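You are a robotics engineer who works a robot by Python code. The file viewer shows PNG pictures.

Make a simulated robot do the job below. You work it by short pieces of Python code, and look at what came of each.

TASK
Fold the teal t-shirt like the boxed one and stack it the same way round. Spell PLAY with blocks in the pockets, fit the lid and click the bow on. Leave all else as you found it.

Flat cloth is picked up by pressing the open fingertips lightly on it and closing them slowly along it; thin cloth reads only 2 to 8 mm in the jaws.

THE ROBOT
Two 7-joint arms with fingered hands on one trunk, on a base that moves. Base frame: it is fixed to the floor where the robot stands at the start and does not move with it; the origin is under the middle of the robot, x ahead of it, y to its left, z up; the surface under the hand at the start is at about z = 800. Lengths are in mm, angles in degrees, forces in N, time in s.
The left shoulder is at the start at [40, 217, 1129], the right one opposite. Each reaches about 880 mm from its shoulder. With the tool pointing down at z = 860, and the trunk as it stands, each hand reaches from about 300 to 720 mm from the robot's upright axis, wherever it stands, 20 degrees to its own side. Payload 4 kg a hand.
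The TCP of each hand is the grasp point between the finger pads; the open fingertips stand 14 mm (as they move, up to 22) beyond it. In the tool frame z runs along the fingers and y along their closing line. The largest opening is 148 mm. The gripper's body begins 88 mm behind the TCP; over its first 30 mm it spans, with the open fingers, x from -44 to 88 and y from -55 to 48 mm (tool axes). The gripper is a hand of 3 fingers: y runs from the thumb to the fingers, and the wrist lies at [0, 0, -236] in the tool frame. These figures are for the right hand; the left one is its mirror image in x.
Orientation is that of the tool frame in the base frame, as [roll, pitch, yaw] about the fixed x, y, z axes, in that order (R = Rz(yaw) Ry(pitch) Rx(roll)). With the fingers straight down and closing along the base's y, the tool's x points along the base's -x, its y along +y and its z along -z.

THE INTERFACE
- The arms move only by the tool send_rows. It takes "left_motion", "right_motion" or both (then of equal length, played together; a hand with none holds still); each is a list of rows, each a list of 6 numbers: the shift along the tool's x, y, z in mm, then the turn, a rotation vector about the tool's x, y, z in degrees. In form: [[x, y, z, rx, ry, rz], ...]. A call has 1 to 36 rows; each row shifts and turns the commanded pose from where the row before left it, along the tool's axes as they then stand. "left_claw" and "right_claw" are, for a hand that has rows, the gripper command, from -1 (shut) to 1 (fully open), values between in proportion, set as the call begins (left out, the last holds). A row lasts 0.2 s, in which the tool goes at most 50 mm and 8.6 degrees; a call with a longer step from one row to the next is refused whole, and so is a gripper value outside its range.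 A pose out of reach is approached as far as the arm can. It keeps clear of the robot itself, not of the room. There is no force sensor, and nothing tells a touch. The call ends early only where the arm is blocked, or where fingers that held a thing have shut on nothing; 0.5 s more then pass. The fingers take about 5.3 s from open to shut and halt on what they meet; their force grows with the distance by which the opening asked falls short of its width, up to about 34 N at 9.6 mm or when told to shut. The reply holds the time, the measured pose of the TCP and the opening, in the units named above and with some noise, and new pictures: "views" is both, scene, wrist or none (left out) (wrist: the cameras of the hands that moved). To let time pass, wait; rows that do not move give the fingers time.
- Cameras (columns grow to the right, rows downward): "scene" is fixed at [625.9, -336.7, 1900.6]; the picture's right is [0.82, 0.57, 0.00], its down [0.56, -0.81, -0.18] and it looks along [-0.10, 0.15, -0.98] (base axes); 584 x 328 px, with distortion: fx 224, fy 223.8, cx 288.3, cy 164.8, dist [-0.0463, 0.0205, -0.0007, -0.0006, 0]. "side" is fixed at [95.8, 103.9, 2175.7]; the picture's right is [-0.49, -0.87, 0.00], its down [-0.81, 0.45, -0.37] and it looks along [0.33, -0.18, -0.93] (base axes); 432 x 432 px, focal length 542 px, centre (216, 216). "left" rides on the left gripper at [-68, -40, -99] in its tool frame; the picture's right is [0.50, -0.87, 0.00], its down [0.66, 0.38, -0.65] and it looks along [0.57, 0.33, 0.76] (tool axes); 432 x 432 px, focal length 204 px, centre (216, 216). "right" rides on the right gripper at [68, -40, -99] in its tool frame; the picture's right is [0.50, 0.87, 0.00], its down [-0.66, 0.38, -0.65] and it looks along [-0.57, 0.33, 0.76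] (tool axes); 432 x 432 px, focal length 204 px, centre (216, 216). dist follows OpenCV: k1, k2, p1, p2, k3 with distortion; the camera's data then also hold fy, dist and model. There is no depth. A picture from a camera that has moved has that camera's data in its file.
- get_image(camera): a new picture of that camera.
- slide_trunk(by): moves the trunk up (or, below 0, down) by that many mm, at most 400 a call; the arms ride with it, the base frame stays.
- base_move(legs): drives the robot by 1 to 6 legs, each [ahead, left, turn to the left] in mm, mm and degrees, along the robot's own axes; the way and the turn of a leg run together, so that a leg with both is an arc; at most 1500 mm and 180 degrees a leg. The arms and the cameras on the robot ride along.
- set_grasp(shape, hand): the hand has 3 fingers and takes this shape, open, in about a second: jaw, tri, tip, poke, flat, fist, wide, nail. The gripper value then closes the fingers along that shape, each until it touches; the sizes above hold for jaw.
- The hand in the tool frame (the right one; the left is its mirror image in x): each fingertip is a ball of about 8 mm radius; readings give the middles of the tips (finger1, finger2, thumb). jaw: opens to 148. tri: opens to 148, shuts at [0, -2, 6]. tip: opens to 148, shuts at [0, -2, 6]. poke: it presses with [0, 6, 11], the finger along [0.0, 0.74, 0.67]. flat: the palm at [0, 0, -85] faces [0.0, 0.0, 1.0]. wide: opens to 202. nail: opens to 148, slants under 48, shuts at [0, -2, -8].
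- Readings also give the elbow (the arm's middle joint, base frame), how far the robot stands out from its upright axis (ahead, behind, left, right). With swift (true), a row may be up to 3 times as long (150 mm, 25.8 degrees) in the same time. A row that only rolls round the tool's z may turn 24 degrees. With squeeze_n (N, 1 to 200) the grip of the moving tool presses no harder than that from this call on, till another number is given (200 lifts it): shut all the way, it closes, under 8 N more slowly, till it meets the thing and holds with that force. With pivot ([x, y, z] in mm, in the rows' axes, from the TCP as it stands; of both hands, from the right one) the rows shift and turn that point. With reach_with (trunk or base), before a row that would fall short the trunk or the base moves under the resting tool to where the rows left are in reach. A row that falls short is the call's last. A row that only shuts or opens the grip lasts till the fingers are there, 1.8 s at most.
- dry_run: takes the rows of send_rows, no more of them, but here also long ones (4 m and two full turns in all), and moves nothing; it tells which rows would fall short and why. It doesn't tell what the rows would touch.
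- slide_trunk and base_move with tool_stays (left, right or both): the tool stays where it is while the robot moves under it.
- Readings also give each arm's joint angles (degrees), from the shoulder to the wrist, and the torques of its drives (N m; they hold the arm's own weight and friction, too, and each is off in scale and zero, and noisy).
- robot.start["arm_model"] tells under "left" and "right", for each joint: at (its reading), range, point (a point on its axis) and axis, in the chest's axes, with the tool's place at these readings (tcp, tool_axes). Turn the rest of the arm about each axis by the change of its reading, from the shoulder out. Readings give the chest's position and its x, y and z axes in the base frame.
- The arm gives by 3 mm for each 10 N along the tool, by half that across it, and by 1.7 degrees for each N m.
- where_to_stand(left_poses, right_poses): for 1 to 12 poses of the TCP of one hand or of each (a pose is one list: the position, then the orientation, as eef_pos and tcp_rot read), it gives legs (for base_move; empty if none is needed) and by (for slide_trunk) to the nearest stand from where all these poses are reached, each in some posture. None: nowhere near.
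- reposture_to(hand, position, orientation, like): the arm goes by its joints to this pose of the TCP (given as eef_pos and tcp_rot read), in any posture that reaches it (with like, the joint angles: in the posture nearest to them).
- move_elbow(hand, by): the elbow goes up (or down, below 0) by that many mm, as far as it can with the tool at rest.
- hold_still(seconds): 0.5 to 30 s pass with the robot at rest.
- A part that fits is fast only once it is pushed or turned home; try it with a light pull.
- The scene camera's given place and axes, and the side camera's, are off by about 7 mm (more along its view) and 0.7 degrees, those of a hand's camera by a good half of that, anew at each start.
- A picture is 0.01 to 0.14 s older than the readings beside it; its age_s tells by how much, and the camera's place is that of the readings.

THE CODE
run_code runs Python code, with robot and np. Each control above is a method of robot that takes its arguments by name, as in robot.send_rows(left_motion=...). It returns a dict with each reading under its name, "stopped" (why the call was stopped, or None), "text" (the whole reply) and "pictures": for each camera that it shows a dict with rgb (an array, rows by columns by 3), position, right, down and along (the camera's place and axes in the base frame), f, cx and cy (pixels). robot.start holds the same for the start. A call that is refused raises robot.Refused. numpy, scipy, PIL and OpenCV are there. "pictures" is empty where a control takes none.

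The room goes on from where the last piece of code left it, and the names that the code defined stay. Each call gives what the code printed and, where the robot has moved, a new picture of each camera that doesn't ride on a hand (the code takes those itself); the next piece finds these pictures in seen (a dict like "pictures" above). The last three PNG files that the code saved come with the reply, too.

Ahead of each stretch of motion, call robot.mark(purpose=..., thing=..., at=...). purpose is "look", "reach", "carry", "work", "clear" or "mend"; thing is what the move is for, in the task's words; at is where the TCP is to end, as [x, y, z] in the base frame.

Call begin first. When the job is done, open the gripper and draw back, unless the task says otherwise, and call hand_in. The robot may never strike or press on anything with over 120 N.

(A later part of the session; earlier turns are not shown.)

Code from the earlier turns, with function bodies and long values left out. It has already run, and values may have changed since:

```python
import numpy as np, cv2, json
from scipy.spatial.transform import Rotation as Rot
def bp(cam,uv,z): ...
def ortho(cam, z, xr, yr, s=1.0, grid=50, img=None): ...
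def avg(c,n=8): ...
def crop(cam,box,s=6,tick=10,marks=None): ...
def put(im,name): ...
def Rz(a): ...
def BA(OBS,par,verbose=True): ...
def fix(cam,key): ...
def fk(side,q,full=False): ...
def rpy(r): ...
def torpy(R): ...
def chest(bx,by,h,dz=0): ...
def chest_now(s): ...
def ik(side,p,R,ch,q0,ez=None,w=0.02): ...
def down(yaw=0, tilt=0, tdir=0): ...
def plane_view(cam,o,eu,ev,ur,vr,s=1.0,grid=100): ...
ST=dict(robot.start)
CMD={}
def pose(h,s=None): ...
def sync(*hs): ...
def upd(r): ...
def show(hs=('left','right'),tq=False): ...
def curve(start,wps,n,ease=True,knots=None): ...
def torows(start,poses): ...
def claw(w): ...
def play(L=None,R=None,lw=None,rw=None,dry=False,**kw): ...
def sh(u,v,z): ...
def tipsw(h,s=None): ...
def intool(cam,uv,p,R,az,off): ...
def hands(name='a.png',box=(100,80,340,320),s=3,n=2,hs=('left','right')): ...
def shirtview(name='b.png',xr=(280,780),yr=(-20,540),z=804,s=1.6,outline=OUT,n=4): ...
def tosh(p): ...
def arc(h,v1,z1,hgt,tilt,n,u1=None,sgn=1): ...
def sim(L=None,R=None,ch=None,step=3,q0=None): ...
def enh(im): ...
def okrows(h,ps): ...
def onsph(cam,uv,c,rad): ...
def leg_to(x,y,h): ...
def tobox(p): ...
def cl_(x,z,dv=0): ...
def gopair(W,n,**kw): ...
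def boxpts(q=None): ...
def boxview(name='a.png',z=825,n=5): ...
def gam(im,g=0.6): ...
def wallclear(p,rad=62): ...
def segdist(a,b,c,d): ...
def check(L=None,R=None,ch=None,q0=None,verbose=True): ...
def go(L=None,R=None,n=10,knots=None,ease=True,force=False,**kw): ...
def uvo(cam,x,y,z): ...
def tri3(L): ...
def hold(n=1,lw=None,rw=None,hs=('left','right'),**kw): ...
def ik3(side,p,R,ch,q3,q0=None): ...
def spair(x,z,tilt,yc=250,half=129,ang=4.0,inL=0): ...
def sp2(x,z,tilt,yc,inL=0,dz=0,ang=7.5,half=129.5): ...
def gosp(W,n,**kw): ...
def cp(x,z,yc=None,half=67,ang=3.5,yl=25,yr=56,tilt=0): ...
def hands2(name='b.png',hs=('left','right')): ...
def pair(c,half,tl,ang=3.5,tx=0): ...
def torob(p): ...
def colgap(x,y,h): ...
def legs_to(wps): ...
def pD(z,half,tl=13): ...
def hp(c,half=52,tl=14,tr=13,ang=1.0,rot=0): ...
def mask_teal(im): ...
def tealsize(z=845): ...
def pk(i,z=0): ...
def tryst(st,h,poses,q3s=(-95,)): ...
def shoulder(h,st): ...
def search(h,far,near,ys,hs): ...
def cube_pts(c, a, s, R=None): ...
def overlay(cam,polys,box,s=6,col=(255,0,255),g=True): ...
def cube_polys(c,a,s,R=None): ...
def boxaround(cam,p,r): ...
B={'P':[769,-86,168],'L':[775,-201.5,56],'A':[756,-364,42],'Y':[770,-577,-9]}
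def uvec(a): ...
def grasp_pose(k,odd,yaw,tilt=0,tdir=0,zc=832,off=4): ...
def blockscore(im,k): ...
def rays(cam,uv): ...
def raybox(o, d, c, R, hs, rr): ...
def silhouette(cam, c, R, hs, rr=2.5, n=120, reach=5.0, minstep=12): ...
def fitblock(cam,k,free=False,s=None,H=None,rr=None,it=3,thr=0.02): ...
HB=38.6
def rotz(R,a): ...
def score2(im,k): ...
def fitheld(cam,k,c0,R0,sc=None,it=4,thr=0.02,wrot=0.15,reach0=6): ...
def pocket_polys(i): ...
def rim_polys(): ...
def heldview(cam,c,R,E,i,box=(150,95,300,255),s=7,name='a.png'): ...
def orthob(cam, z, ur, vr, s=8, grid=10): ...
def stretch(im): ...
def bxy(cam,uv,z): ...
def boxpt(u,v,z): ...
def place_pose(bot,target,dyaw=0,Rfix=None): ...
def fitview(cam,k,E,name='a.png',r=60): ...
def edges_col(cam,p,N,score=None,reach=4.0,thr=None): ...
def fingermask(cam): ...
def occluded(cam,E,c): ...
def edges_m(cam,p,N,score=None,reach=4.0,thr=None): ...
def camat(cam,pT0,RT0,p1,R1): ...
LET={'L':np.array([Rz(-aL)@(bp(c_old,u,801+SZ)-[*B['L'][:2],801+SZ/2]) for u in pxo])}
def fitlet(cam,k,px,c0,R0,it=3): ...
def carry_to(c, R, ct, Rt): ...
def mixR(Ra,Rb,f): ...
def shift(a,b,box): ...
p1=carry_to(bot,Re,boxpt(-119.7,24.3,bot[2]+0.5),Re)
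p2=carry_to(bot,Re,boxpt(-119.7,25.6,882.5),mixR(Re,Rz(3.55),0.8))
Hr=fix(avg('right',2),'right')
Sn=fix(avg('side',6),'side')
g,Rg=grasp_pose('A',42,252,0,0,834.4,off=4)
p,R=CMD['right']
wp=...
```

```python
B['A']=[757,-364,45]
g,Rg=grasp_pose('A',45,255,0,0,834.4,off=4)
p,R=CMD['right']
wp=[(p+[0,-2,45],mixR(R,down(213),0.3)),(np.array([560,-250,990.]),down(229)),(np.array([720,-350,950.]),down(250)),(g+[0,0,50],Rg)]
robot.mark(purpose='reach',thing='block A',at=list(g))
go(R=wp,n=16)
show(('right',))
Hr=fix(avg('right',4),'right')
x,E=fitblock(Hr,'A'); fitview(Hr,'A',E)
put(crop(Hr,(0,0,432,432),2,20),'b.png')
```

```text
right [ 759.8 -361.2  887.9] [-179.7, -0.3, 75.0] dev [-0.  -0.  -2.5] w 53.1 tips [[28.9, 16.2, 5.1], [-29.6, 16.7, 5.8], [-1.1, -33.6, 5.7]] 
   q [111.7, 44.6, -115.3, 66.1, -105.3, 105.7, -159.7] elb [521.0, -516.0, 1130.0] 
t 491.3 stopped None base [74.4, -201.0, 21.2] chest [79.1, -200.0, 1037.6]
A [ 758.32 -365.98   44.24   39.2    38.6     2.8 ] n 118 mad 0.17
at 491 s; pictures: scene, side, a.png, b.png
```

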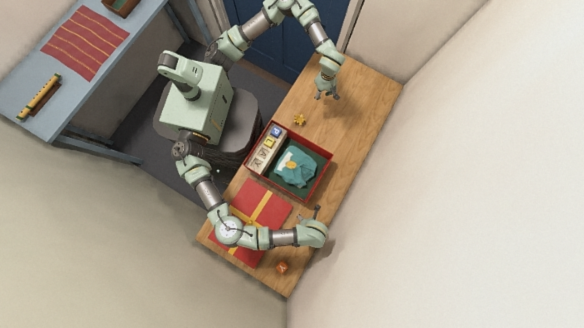

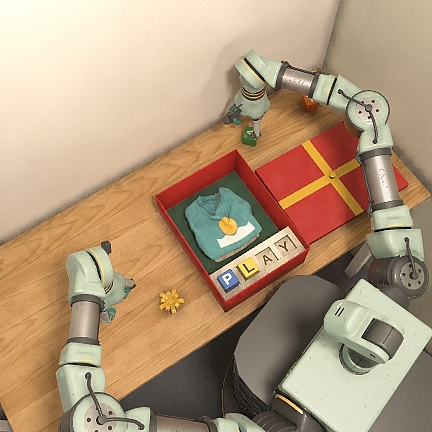

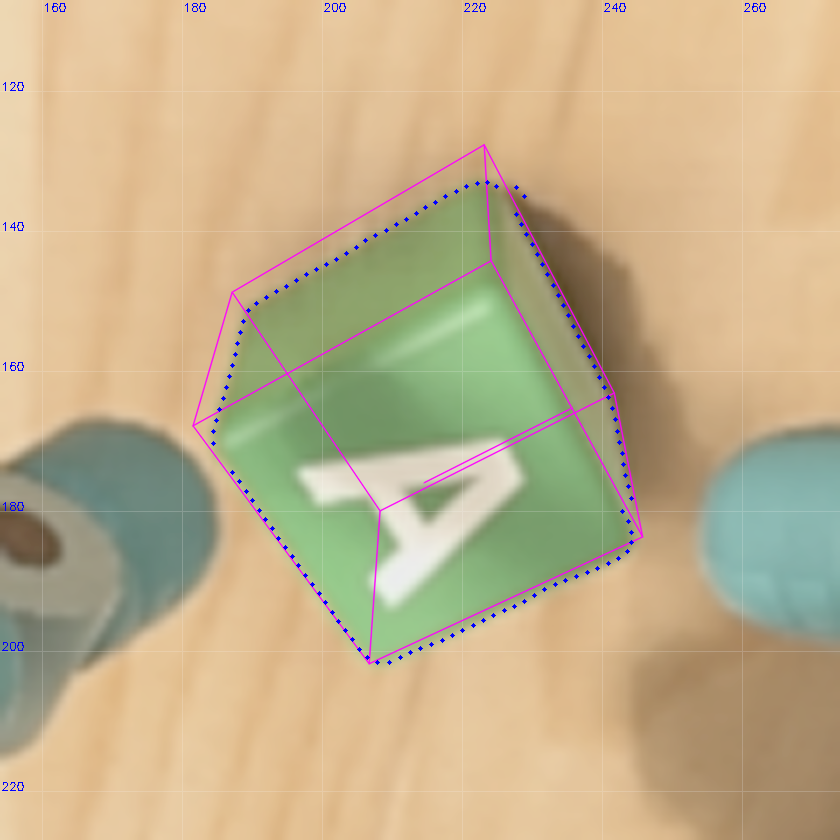

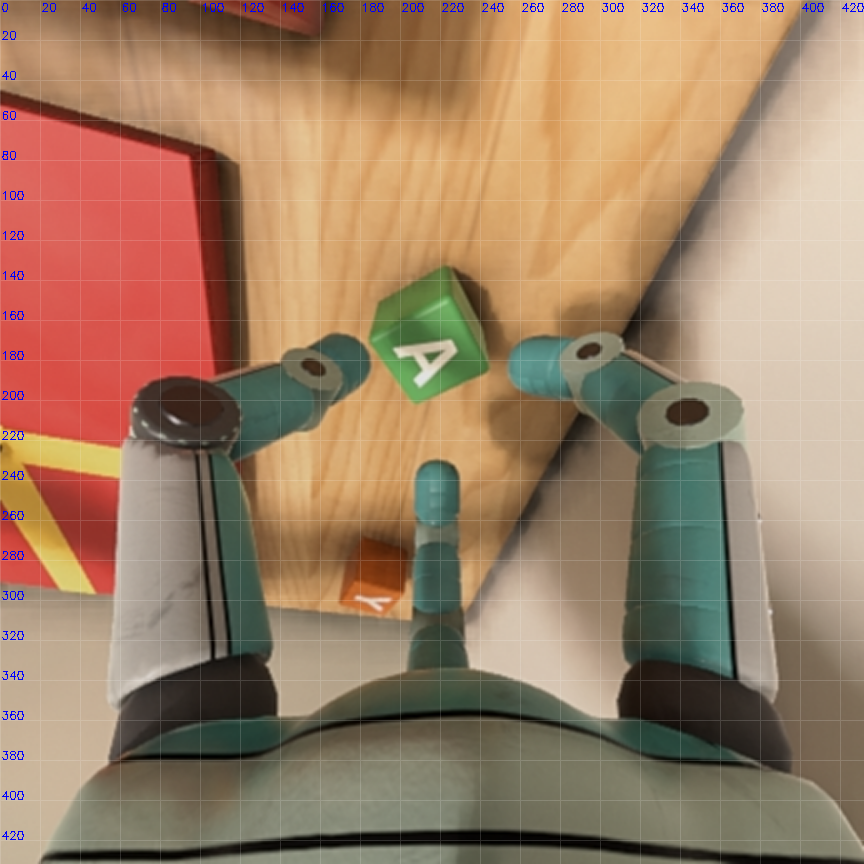

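```python
B['A']=list(x[:3])
bx_=boxaround(Hr,[757,-364,825],60); print(bx_)
pxA=np.array([(297,468),(318,505),(368,582),(390,610),(526,481),(505,437)])/7+np.array(bx_[:2])-0.5
W=np.array([bp(Hr,q,801+HB) for q in pxA]); LET['A']=(W-[x[0],x[1],801+HB-19.6])@Rz(x[2]); print(LET['A'].round(1))
g,Rg=grasp_pose('A',x[2],x[2]+210,0,0,834.4+2.0,off=4)
robot.mark(purpose='reach',thing='block A',at=list(g))
go(R=[(g+[0,0,25],Rg),(g,Rg)],n=5,rw=59)
show(('right',))
Hr=fix(avg('right',2),'right')
print([ (Rz(-x[2])@(t-[x[0],x[1],0])).round(1) for t in tipsw('right')])
put(crop(Hr,(130,100,310,280),5),'a.png')
```

```text
(154, 107, 274, 227)
[[-11.9  11.8  19.6]
 [-12.3   6.4  19.6]
 [-12.7  -5.9  19.6]
 [-12.3 -10.9  19.6]
 [ 11.1  -2.7  19.6]
 [ 11.5   3.6  19.6]]
right [ 760.5 -362.5  840.3] [-179.6, -0.2, 74.5] dev [-0.7  0.7 -2.1] w 59.6 tips [[32.5, 19.0, 5.4], [-32.8, 19.1, 6.5], [0.6, -37.2, 5.8]] 
   q [106.4, 45.7, -114.0, 67.7, -105.3, 100.1, -155.7] elb [525.0, -520.0, 1104.0] 
t 492.6 stopped None base [74.4, -201.0, 21.2] chest [79.2, -200.1, 1037.6]
[array([ 41.6,   1. , 834.9]), array([-14.7, -32. , 833.6]), array([-14.2,  33.4, 834.8])]
at 493 s; pictures: scene, side, a.png
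```

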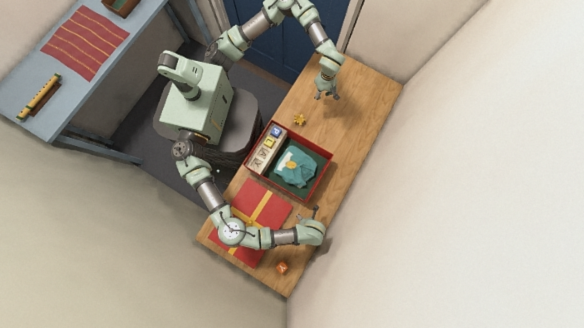

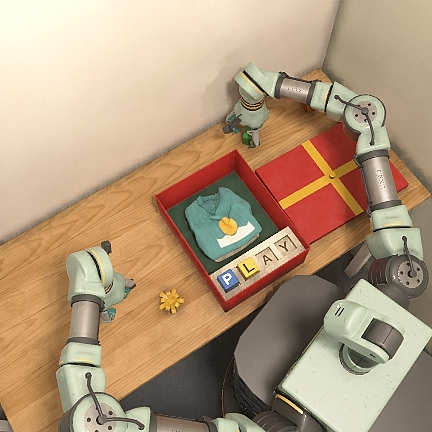

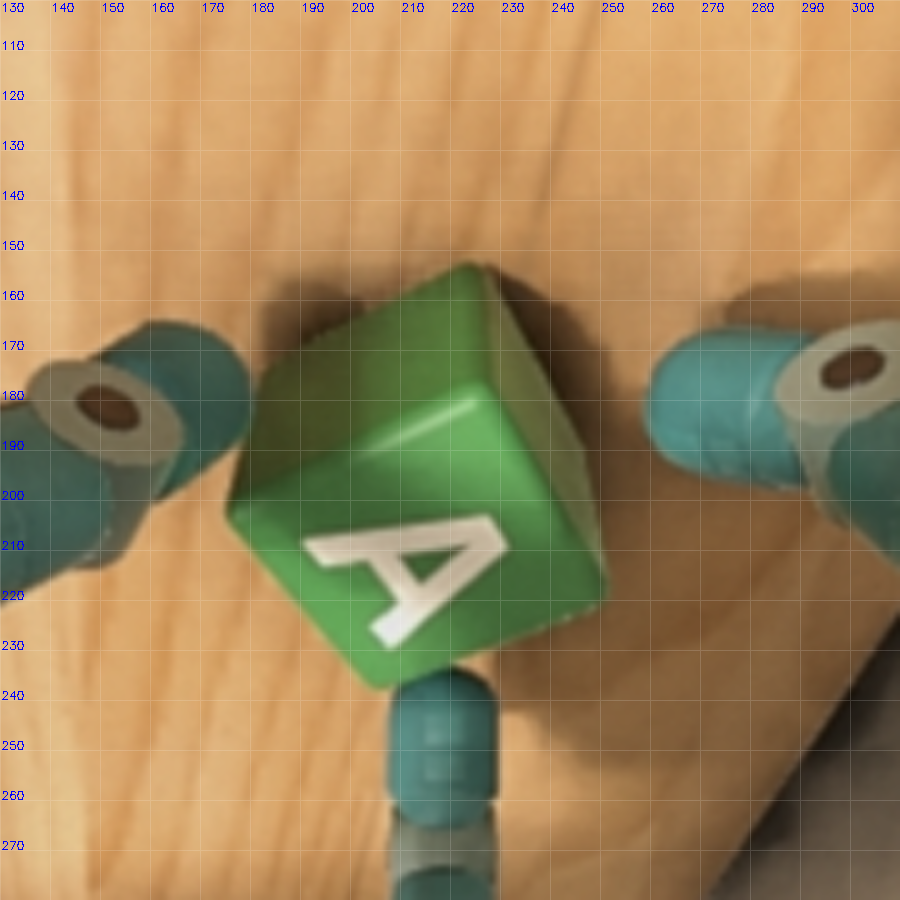

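```python
Hr=fix(avg('right',4),'right'); HA0=Hr
x1,E=fitblock(Hr,'A'); x1f,_=fitblock(Hr,'A',free=True)
pxA=np.array([(301,542),(324,567),(368,627),(390,650),(510,547),(490,514)])/5+[130,100]-0.5
W=np.array([bp(Hr,q,801+HB) for q in pxA]); print(((W-[x1[0],x1[1],801+HB-19.6])@Rz(x1[2])).round(1))
LET['A']=(W-[x1[0],x1[1],801+HB-19.6])@Rz(x1[2])
c,Rb,E=fitlet(Hr,'A',pxA,[x1[0],x1[1],820.3],Rz(x1[2]))
robot.mark(purpose='reach',thing='block A',at=list(g))
hold(1,rw=0,hs=('right',),squeeze_n=15)
show(('right',))
print([ (Rz(-x1[2])@(t-[x1[0],x1[1],0])).round(1) for t in tipsw('right')])
Hr=fix(avg('right',4),'right')
put(crop(Hr,(160,140,260,255),9),'a.png')
```

```text
A [ 758.31 -365.33   43.66   39.2    38.6     2.8 ] n 100 mad 0.12
A [ 758.22 -364.92   43.72   39.36   39.93    3.94] n 99 mad 0.07
[[-12.3  10.9  19.6]
 [-12.    5.9  19.6]
 [-12.4  -6.1  19.6]
 [-12.  -11.3  19.6]
 [ 11.1  -2.7  19.6]
 [ 11.2   3.3  19.6]]
A centre [ 758.4 -365.4  820. ] yaw 43.6 up [-0.004  0.     1.   ] tilt 0.2 let res 0.05 n 99
right [ 760.4 -362.7  840.4] [-179.6, -0.2, 74.5] dev [-0.8  0.5 -2. ] w 33.3 tips [[3.4, 1.9, 5.0], [-26.1, 15.9, 4.8], [0.4, -28.3, 5.0]] 
   q [106.4, 45.7, -114.0, 67.7, -105.3, 100.1, -155.7] elb [525.0, -520.0, 1104.0] 
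t 495.8 stopped None base [74.4, -201.0, 21.2] chest [79.0, -200.1, 1037.6]
[array([7.200e+00, 6.000e-01, 8.354e+02]), array([-10.9, -26.5, 835.4]), array([-10.8,  25. , 835.6])]
at 496 s; pictures: scene, side, a.png
```

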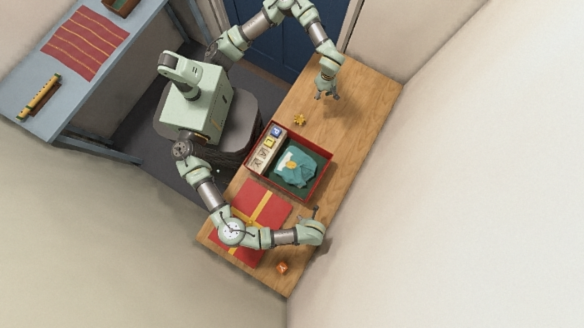

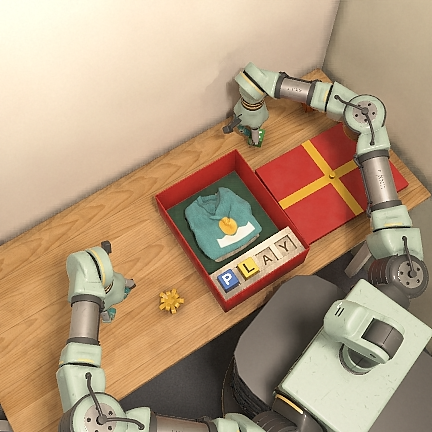

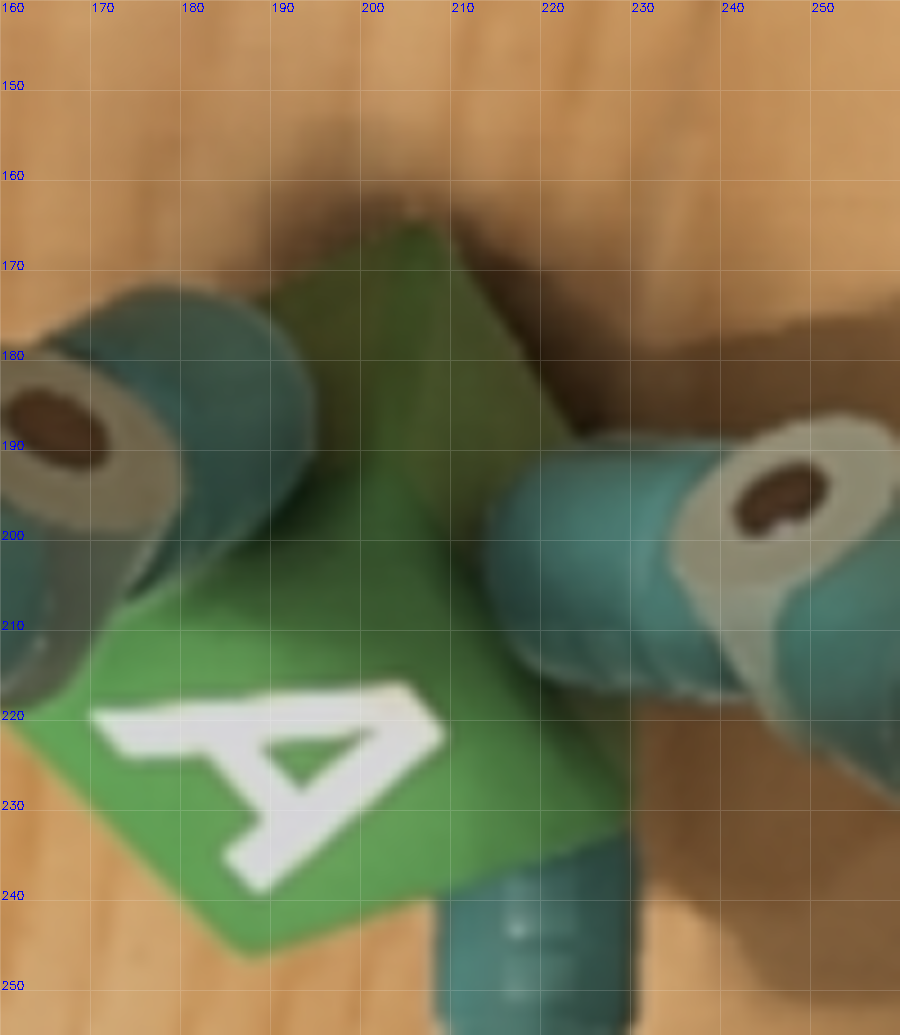

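```python
pxA=np.array([(88,712),(126,759),(222,857),(258,897),(447,735),(408,682)])/9+[160,140]-0.5
c,Rb,E=fitlet(Hr,'A',pxA,np.array([x1[0],x1[1],820.3])-18*uvec(x1[2]),Rz(x1[2]))
print([ (Rb.T@(t-c)).round(1) for t in tipsw('right')])
pT,RT=pose('right'); relA=(RT.T@(c-pT),RT.T@Rb)
p,R=CMD['right']
robot.mark(purpose='carry',thing='block A',at=list(boxpt(-100,-31.3,960)))
go(R=[(p+[0,0,16],R)],n=2)
show(('right',))
Hr=fix(avg('right',4),'right')
put(crop(Hr,(150,140,250,255),9),'a.png')
```

```text
A centre [ 747.3 -377.8  821.2] yaw 44.3 up [-0.044 -0.031  0.999] tilt 3.1 let res 0.19 n 59
[array([24.5,  1.6, 12.9]), array([  6.1, -25.3,  13.7]), array([ 6.8, 26.2, 14.3])]
right [ 760.6 -362.7  856.4] [-179.6, -0.3, 74.5] dev [-0.6  0.5 -2. ] w 32.9 tips [[2.4, 2.7, 3.8], [-26.1, 15.9, 4.8], [-0.1, -27.4, 5.8]] 
   q [108.2, 45.4, -114.4, 67.2, -105.3, 102.0, -156.9] elb [524.0, -519.0, 1113.0] 
t 496.8 stopped None base [74.4, -201.0, 21.2] chest [79.1, -200.1, 1037.6]
at 497 s; pictures: scene, side, a.png
```

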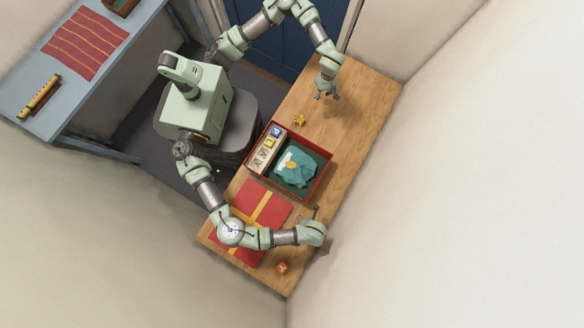

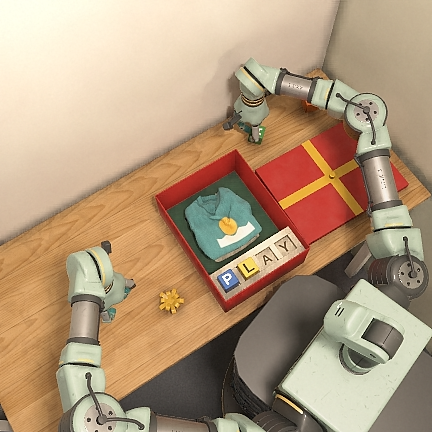

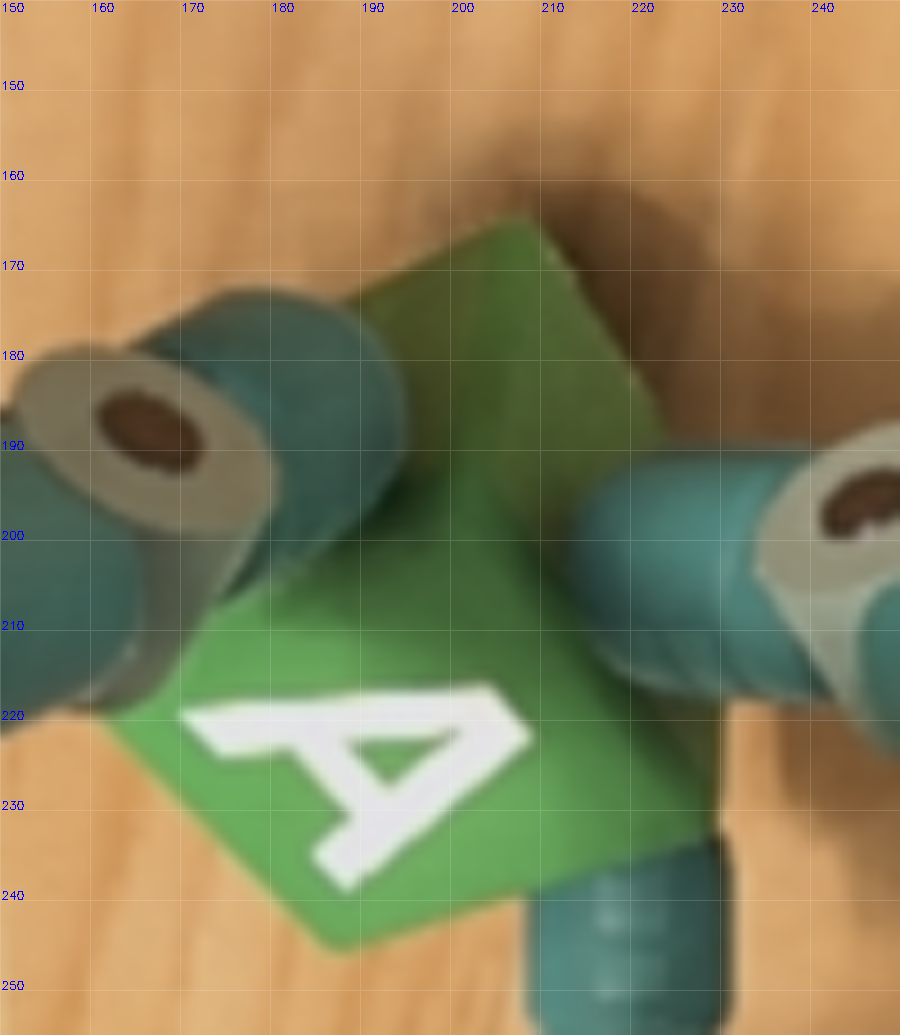

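```python
def place_cmd(rel,ct,Rt):
    RT=Rt@rel[1].T; return np.array(ct)-RT@rel[0],RT
h,Rh=place_cmd(relA,boxpt(-119.6,-31.0,899+19.6),Rz(3.55)); print(h,Rot.from_matrix(Rh).as_euler('xyz',degrees=True))
p,R=CMD['right']
wp=[(np.array([748,-358,945.]),mixR(R,Rh,0.1)),(np.array([680,-325,992.]),mixR(R,Rh,0.35)),(np.array([500,-228,992.]),mixR(R,Rh,0.85)),(h+[3,0,32],Rh),(h,Rh)]
go(R=wp,n=18,dry=True)
robot.mark(purpose='carry',thing='block A',at=list(h-[0,0,17]))
go(R=wp,n=18)
show(('right',))
Hr=fix(avg('right',4),'right')
put(crop(Hr,(150,140,250,255),9),'a.png')
put(orthob(Hr,885,(-170,-70),(-100,50),7),'b.png')
```

```text
[ 427.71899485 -199.5593635   936.70561268] [-177.64219349    2.20504891   33.78439188]
check: wall 45 arm-arm 378 err 0.0 elbow z 1133 joint margin 13 {'left': ([127, 34, -121, 93, -90, 97, -92], [215, 280, 1216]), 'right': ([114, 37, -91, 129, -96, 105, -44], [523, -470, 1166])}
DRY every row is in reach
right fingertips at the last pose, as now bent (base frame): [[430.0, -201.0, 932.0], [414.0, -228.0, 931.0], [411.0, -178.0, 932.0]]
right [ 426.  -200.6  936.5] [-177.2, 2.6, 34.0] dev [-1.7 -1.  -0.2] w 32.3 tips [[2.4, 2.7, 3.8], [-26.1, 15.9, 4.8], [-0.1, -27.4, 5.8]] 
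   q [113.9, 37.1, -89.2, 129.9, -96.2, 105.5, -43.5] elb [523.0, -471.0, 1164.0] 
t 500.9 stopped None base [74.4, -201.0, 21.2] chest [78.6, -199.7, 1037.6]
at 501 s; pictures: scene, side, a.png, b.png
```

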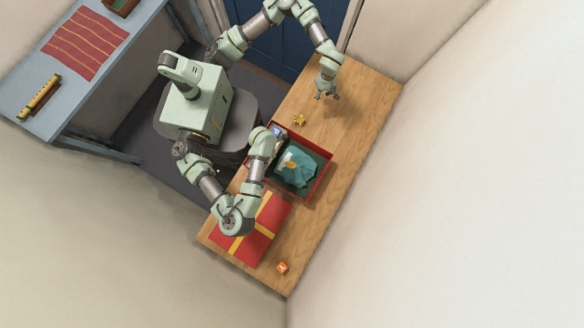

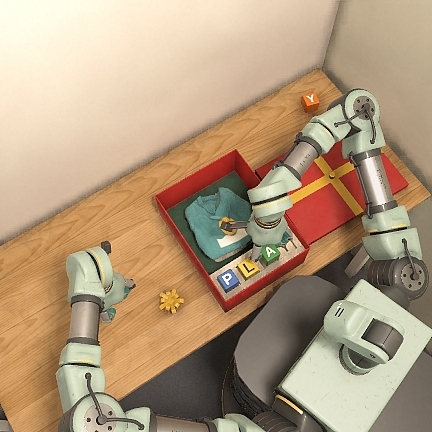

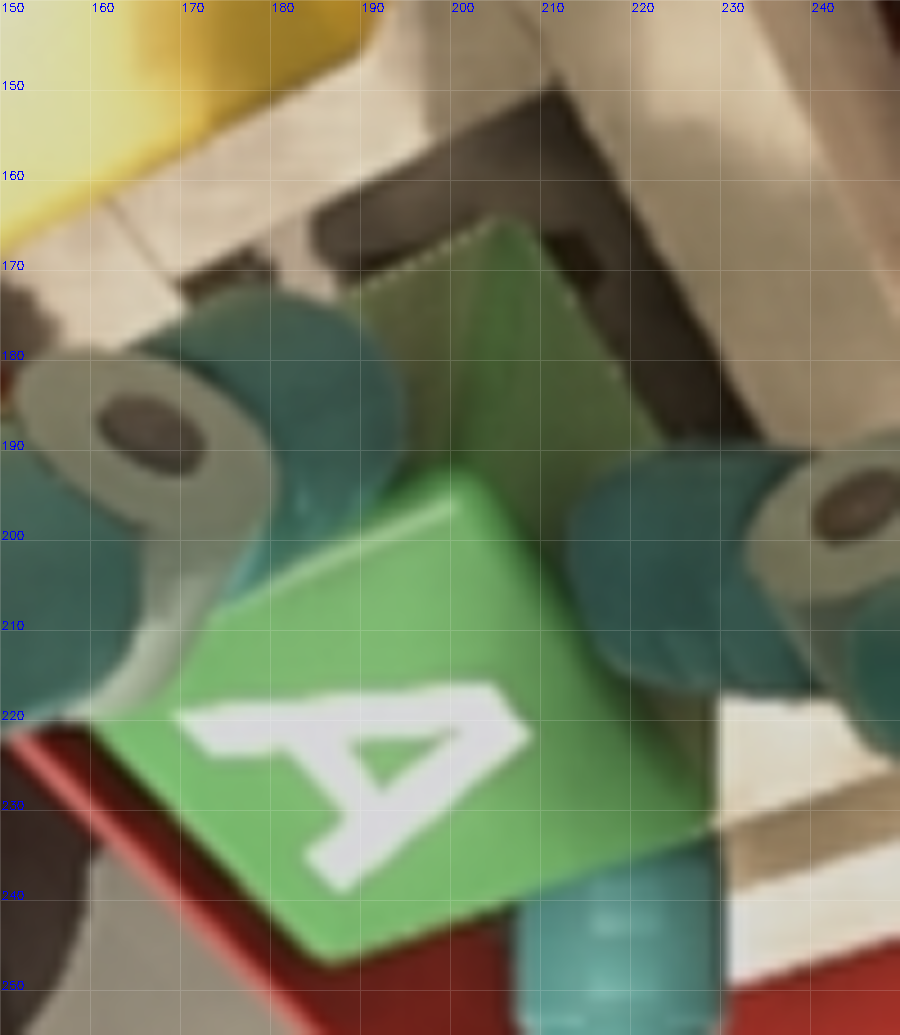

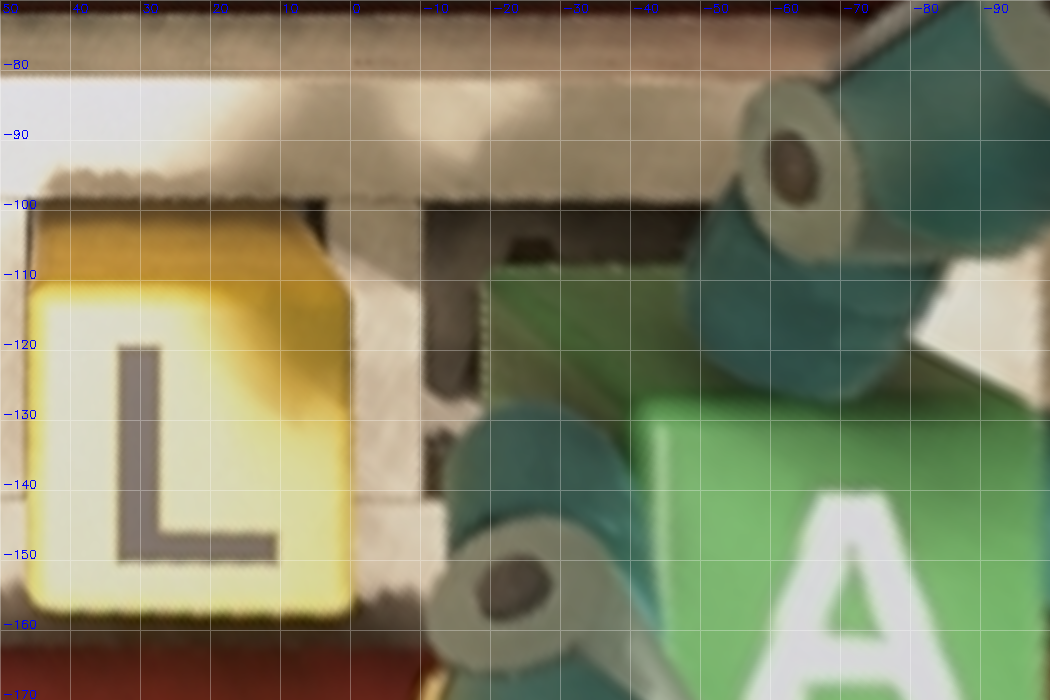

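```python
pxA=np.array([(172,713),(212,759),(303,855),(340,895),(533,735),(495,683)])/9+[150,140]-0.5
pT,RT=pose('right')
c,Rb,E=fitlet(Hr,'A',pxA,pT+RT@relA[0],RT@relA[1]); bot=c-19.6*Rb[:,2]; print(tobox(bot).round(1), tobox(Hr['position']).round(1))
t=carry_to(bot,Rb,boxpt(-119.9,-31.3,886.5),Rz(3.55)); print(t[0]-CMD['right'][0])
heldview(Hr,c,Rb,E,2,box=(150,135,270,260),s=8)
```

```text
A centre [ 405.7 -202.5  920.3] yaw 3.0 up [0.021 0.005 1.   ] tilt 1.2 let res 0.28 n 59
[-121.3  -31.1  900.7] [ -54.4   40.6 1037.3]
[  0.67923654  -0.09177111 -13.76436177]
at 501 s; pictures: a.png
```

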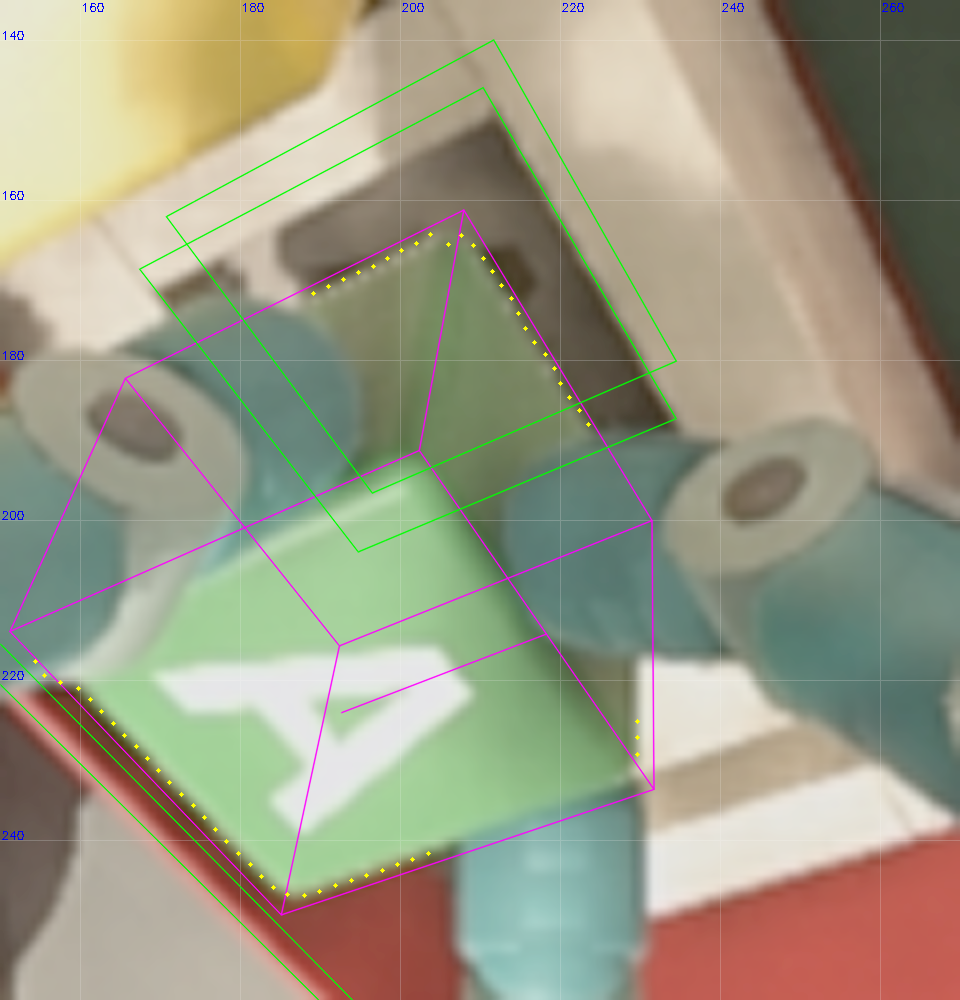

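```python
p,R=CMD['right']
t=(p+1.2*uvec(3.5)+0.8*uvec(93.5)+[0,0,-12.3],mixR(R,t[1],0.6))
robot.mark(purpose='carry',thing='block A',at=list(t[0]-[0,0,4]))
go(R=[t],n=3)
show(('right',))
print([tobox(t).round(1) for t in tipsw('right')])
Hr=fix(avg('right',4),'right')
put(orthob(Hr,885,(-150,-80),(-70,20),11),'b.png')
```

```text
right [ 428.4 -199.7  924.1] [-177.8, 1.6, 34.4] dev [-0.5 -1.  -0.3] w 33.0 tips [[2.4, 2.7, 3.8], [-26.1, 15.9, 4.8], [-0.1, -27.4, 5.8]] 
   q [112.8, 37.0, -90.1, 131.2, -98.5, 104.4, -42.4] elb [526.0, -469.0, 1159.0] 
t 502.6 stopped None base [74.4, -201.0, 21.2] chest [78.4, -199.5, 1037.6]
[array([-94.8, -30.7, 920.1]), array([-112.5,  -56.6,  919.4]), array([-112.4,   -6.1,  919.4])]
at 503 s; pictures: scene, side, b.png
```

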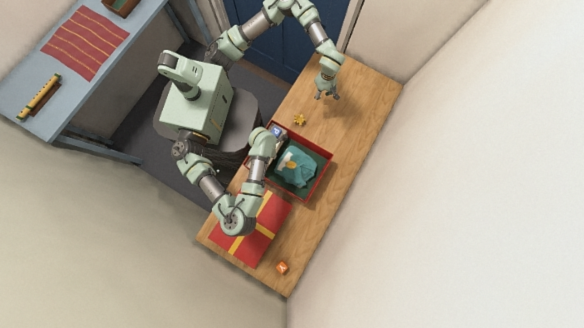

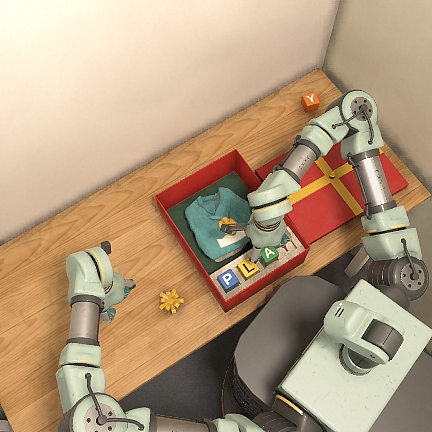

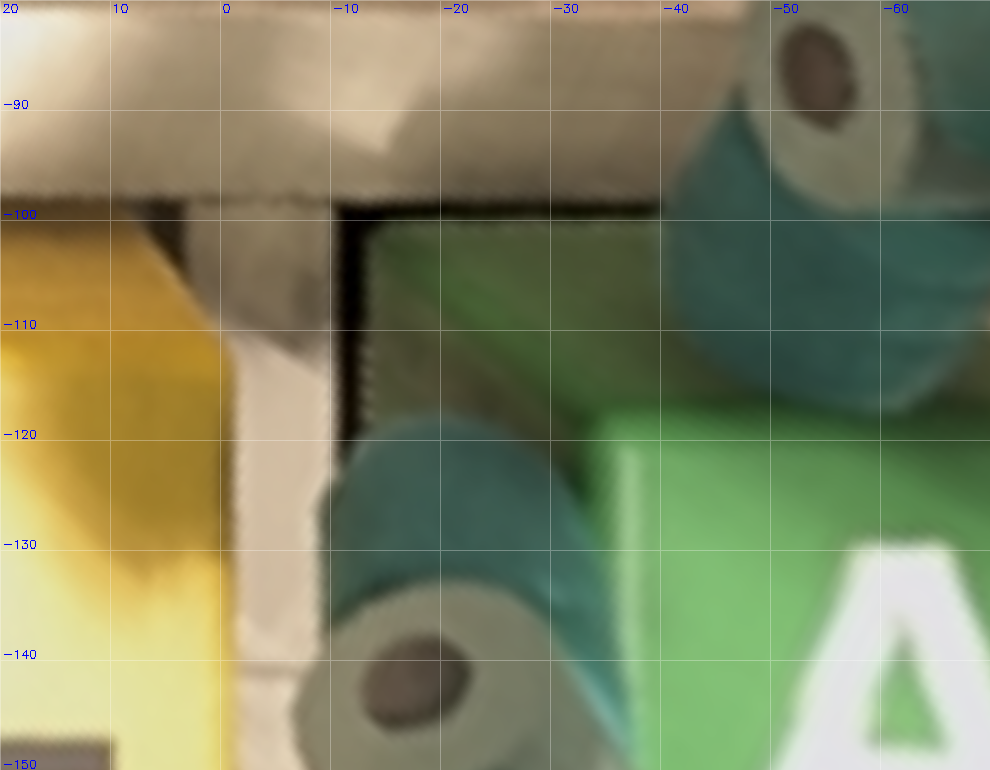

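```python
p,R=CMD['right']
t=(p-0.7*uvec(3.5)-0.2*uvec(93.5)+[0,0,-4.8],R)
robot.mark(purpose='carry',thing='block A',at=list(t[0]))
tips0=np.array(ST['right_fingertips'])
go(R=[t],n=2)
show(('right',))
dt=np.abs(np.array(ST['right_fingertips'])-tips0).max(); print(dt,[tobox(t).round(1) for t in tipsw('right')])
Hr=fix(avg('right',2),'right')
put(orthob(Hr,885,(-150,-80),(-70,20),11),'b.png')
put(crop(Hr,(150,140,250,255),9),'a.png')
```

```text
right [ 426.8 -200.   919.5] [-177.8, 1.5, 34.4] dev [-1.4 -1.1 -0.1] w 33.0 tips [[2.4, 2.7, 3.8], [-26.1, 15.9, 4.8], [-0.1, -27.4, 5.8]] 
   q [112.3, 36.9, -90.3, 131.9, -99.0, 104.0, -41.6] elb [527.0, -469.0, 1156.0] 
t 503.3 stopped None base [74.4, -201.0, 21.2] chest [78.4, -199.5, 1037.6]
0.0 [array([-96.4, -30.9, 915.5]), array([-114.1,  -56.8,  914.8]), array([-114. ,   -6.3,  914.8])]
at 503 s; pictures: scene, side, b.png, a.png
```

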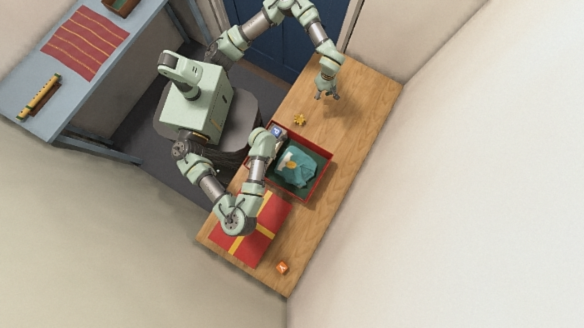

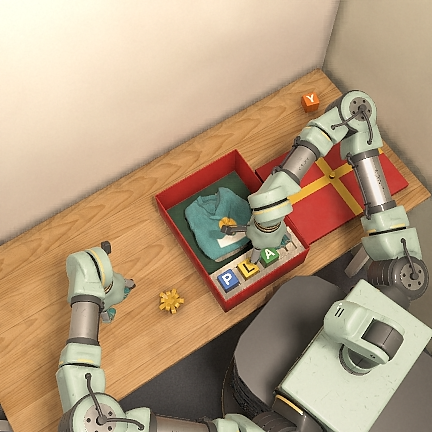

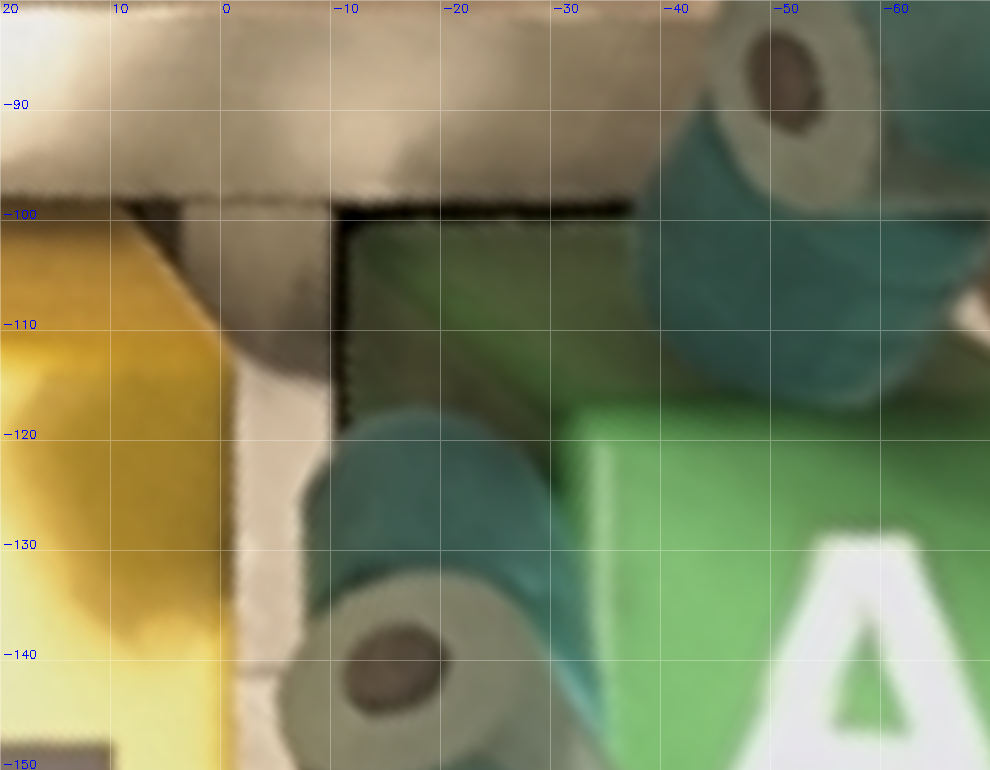

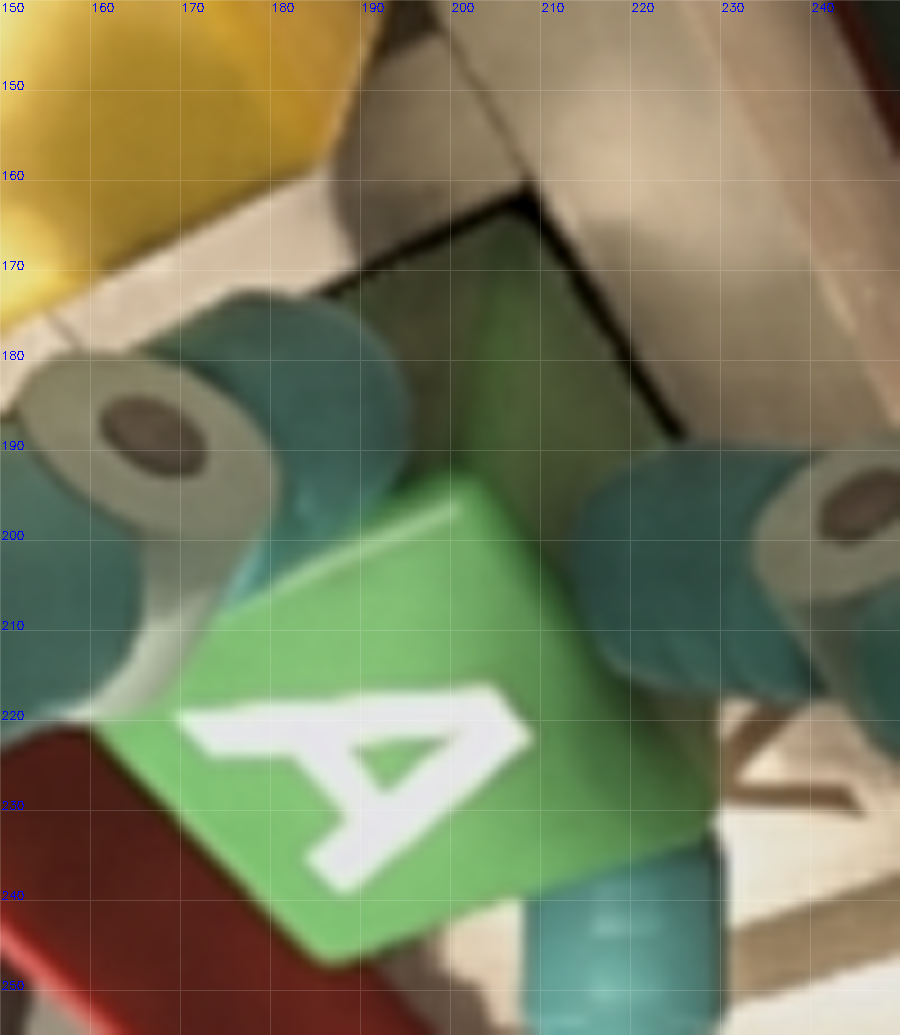

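```python
robot.mark(purpose='clear',thing='block A',at=list(CMD['right'][0]))
hold(1,rw=52,hs=('right',))
show(('right',))
Hr=fix(avg('right',2),'right')
put(orthob(Hr,913.5,(-170,-70),(-100,50),7),'a.png')
B['Y']=[769,-576,-11]
g,Rg=grasp_pose('Y',79,49,0,0,834.4+2,off=4)
p,R=CMD['right']
wp=[(p+[0,-1,48],down(205)),(np.array([560,-265,990.]),down(165)),(np.array([690,-380,975.]),down(115)),(np.array([760,-520,935.]),down(68)),(g+[0,0,50],Rg)]
go(R=wp,n=22,dry=True)
```

```text
right [ 427.4 -200.1  919.7] [-177.8, 1.6, 34.4] dev [-0.8 -1.2  0.1] w 53.8 tips [[28.7, 17.1, 6.1], [-29.9, 18.4, 6.0], [0.0, -34.6, 6.2]] 
   q [112.3, 37.0, -90.3, 131.7, -99.0, 104.0, -41.8] elb [527.0, -469.0, 1156.0] 
t 504.7 stopped None base [74.4, -201.0, 21.2] chest [78.3, -199.6, 1037.6]
check: wall 47 arm-arm 379 err 0.0 elbow z 1101 joint margin 15 {'left': ([127, 34, -121, 93, -90, 97, -92], [214, 281, 1216]), 'right': ([109, 57, -109, 46, -119, 116, 11], [492, -583, 1101])}
DRY every row is in reach
right fingertips at the last pose, as now bent (base frame): [[738.0, -583.0, 883.0], [776.0, -537.0, 883.0], [796.0, -595.0, 883.0]]
at 505 s; pictures: scene, side, a.png
```

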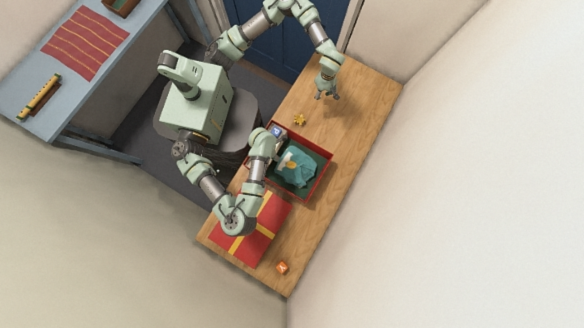

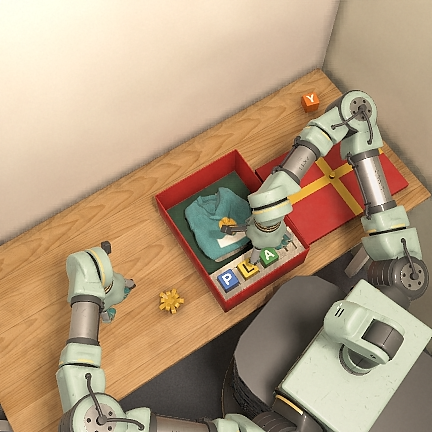

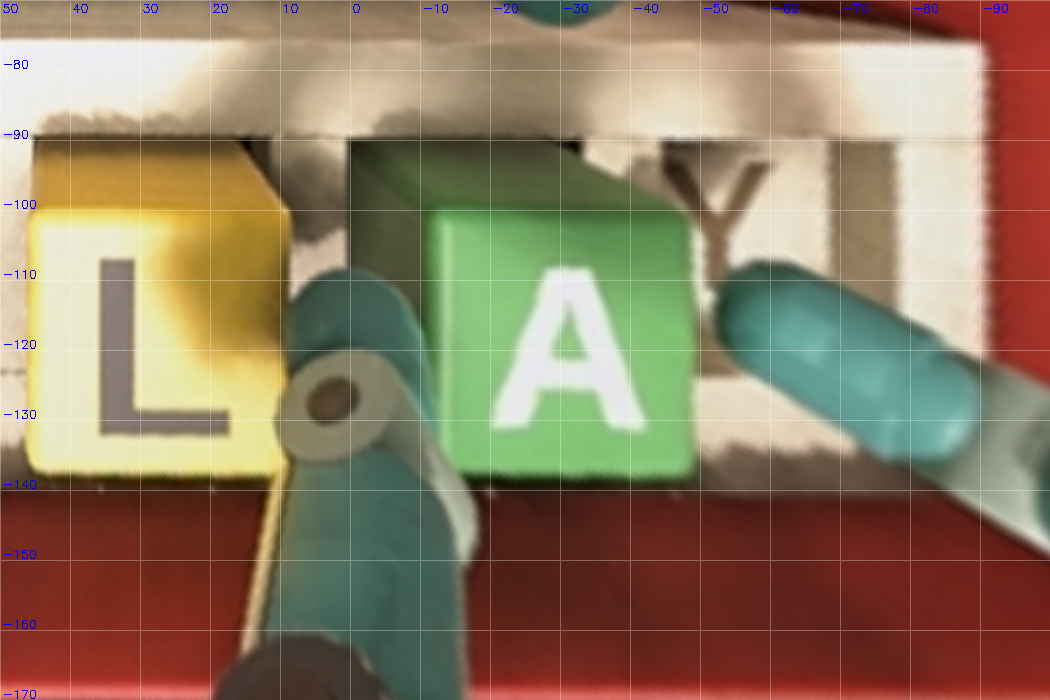

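```python
wp[0]=(p+[0,-1,48],mixR(R,down(200),0.45))
robot.mark(purpose='reach',thing='block Y',at=list(g))
go(R=wp,n=22)
show(('right',))
Hr=fix(avg('right',4),'right')
x,E=fitblock(Hr,'Y'); fitview(Hr,'Y',E)
put(crop(Hr,(0,0,432,432),2,20),'b.png')
```

```text
right [ 770.3 -571.6  888.8] [179.7, 0.0, -130.9] dev [ 0.5  0.5 -3.6] w 51.8 tips [[28.7, 17.1, 6.1], [-29.9, 17.2, 5.9], [0.0, -33.9, 5.4]] 
   q [108.8, 58.3, -108.0, 48.3, -120.4, 116.8, 11.6] elb [489.0, -591.0, 1099.0] 
t 511.3 stopped None base [74.4, -201.0, 21.2] chest [79.0, -200.8, 1037.6]
Y [ 769.34 -576.61  -12.71   39.2    38.6     2.8 ] n 102 mad 0.28
at 511 s; pictures: scene, side, a.png, b.png
```

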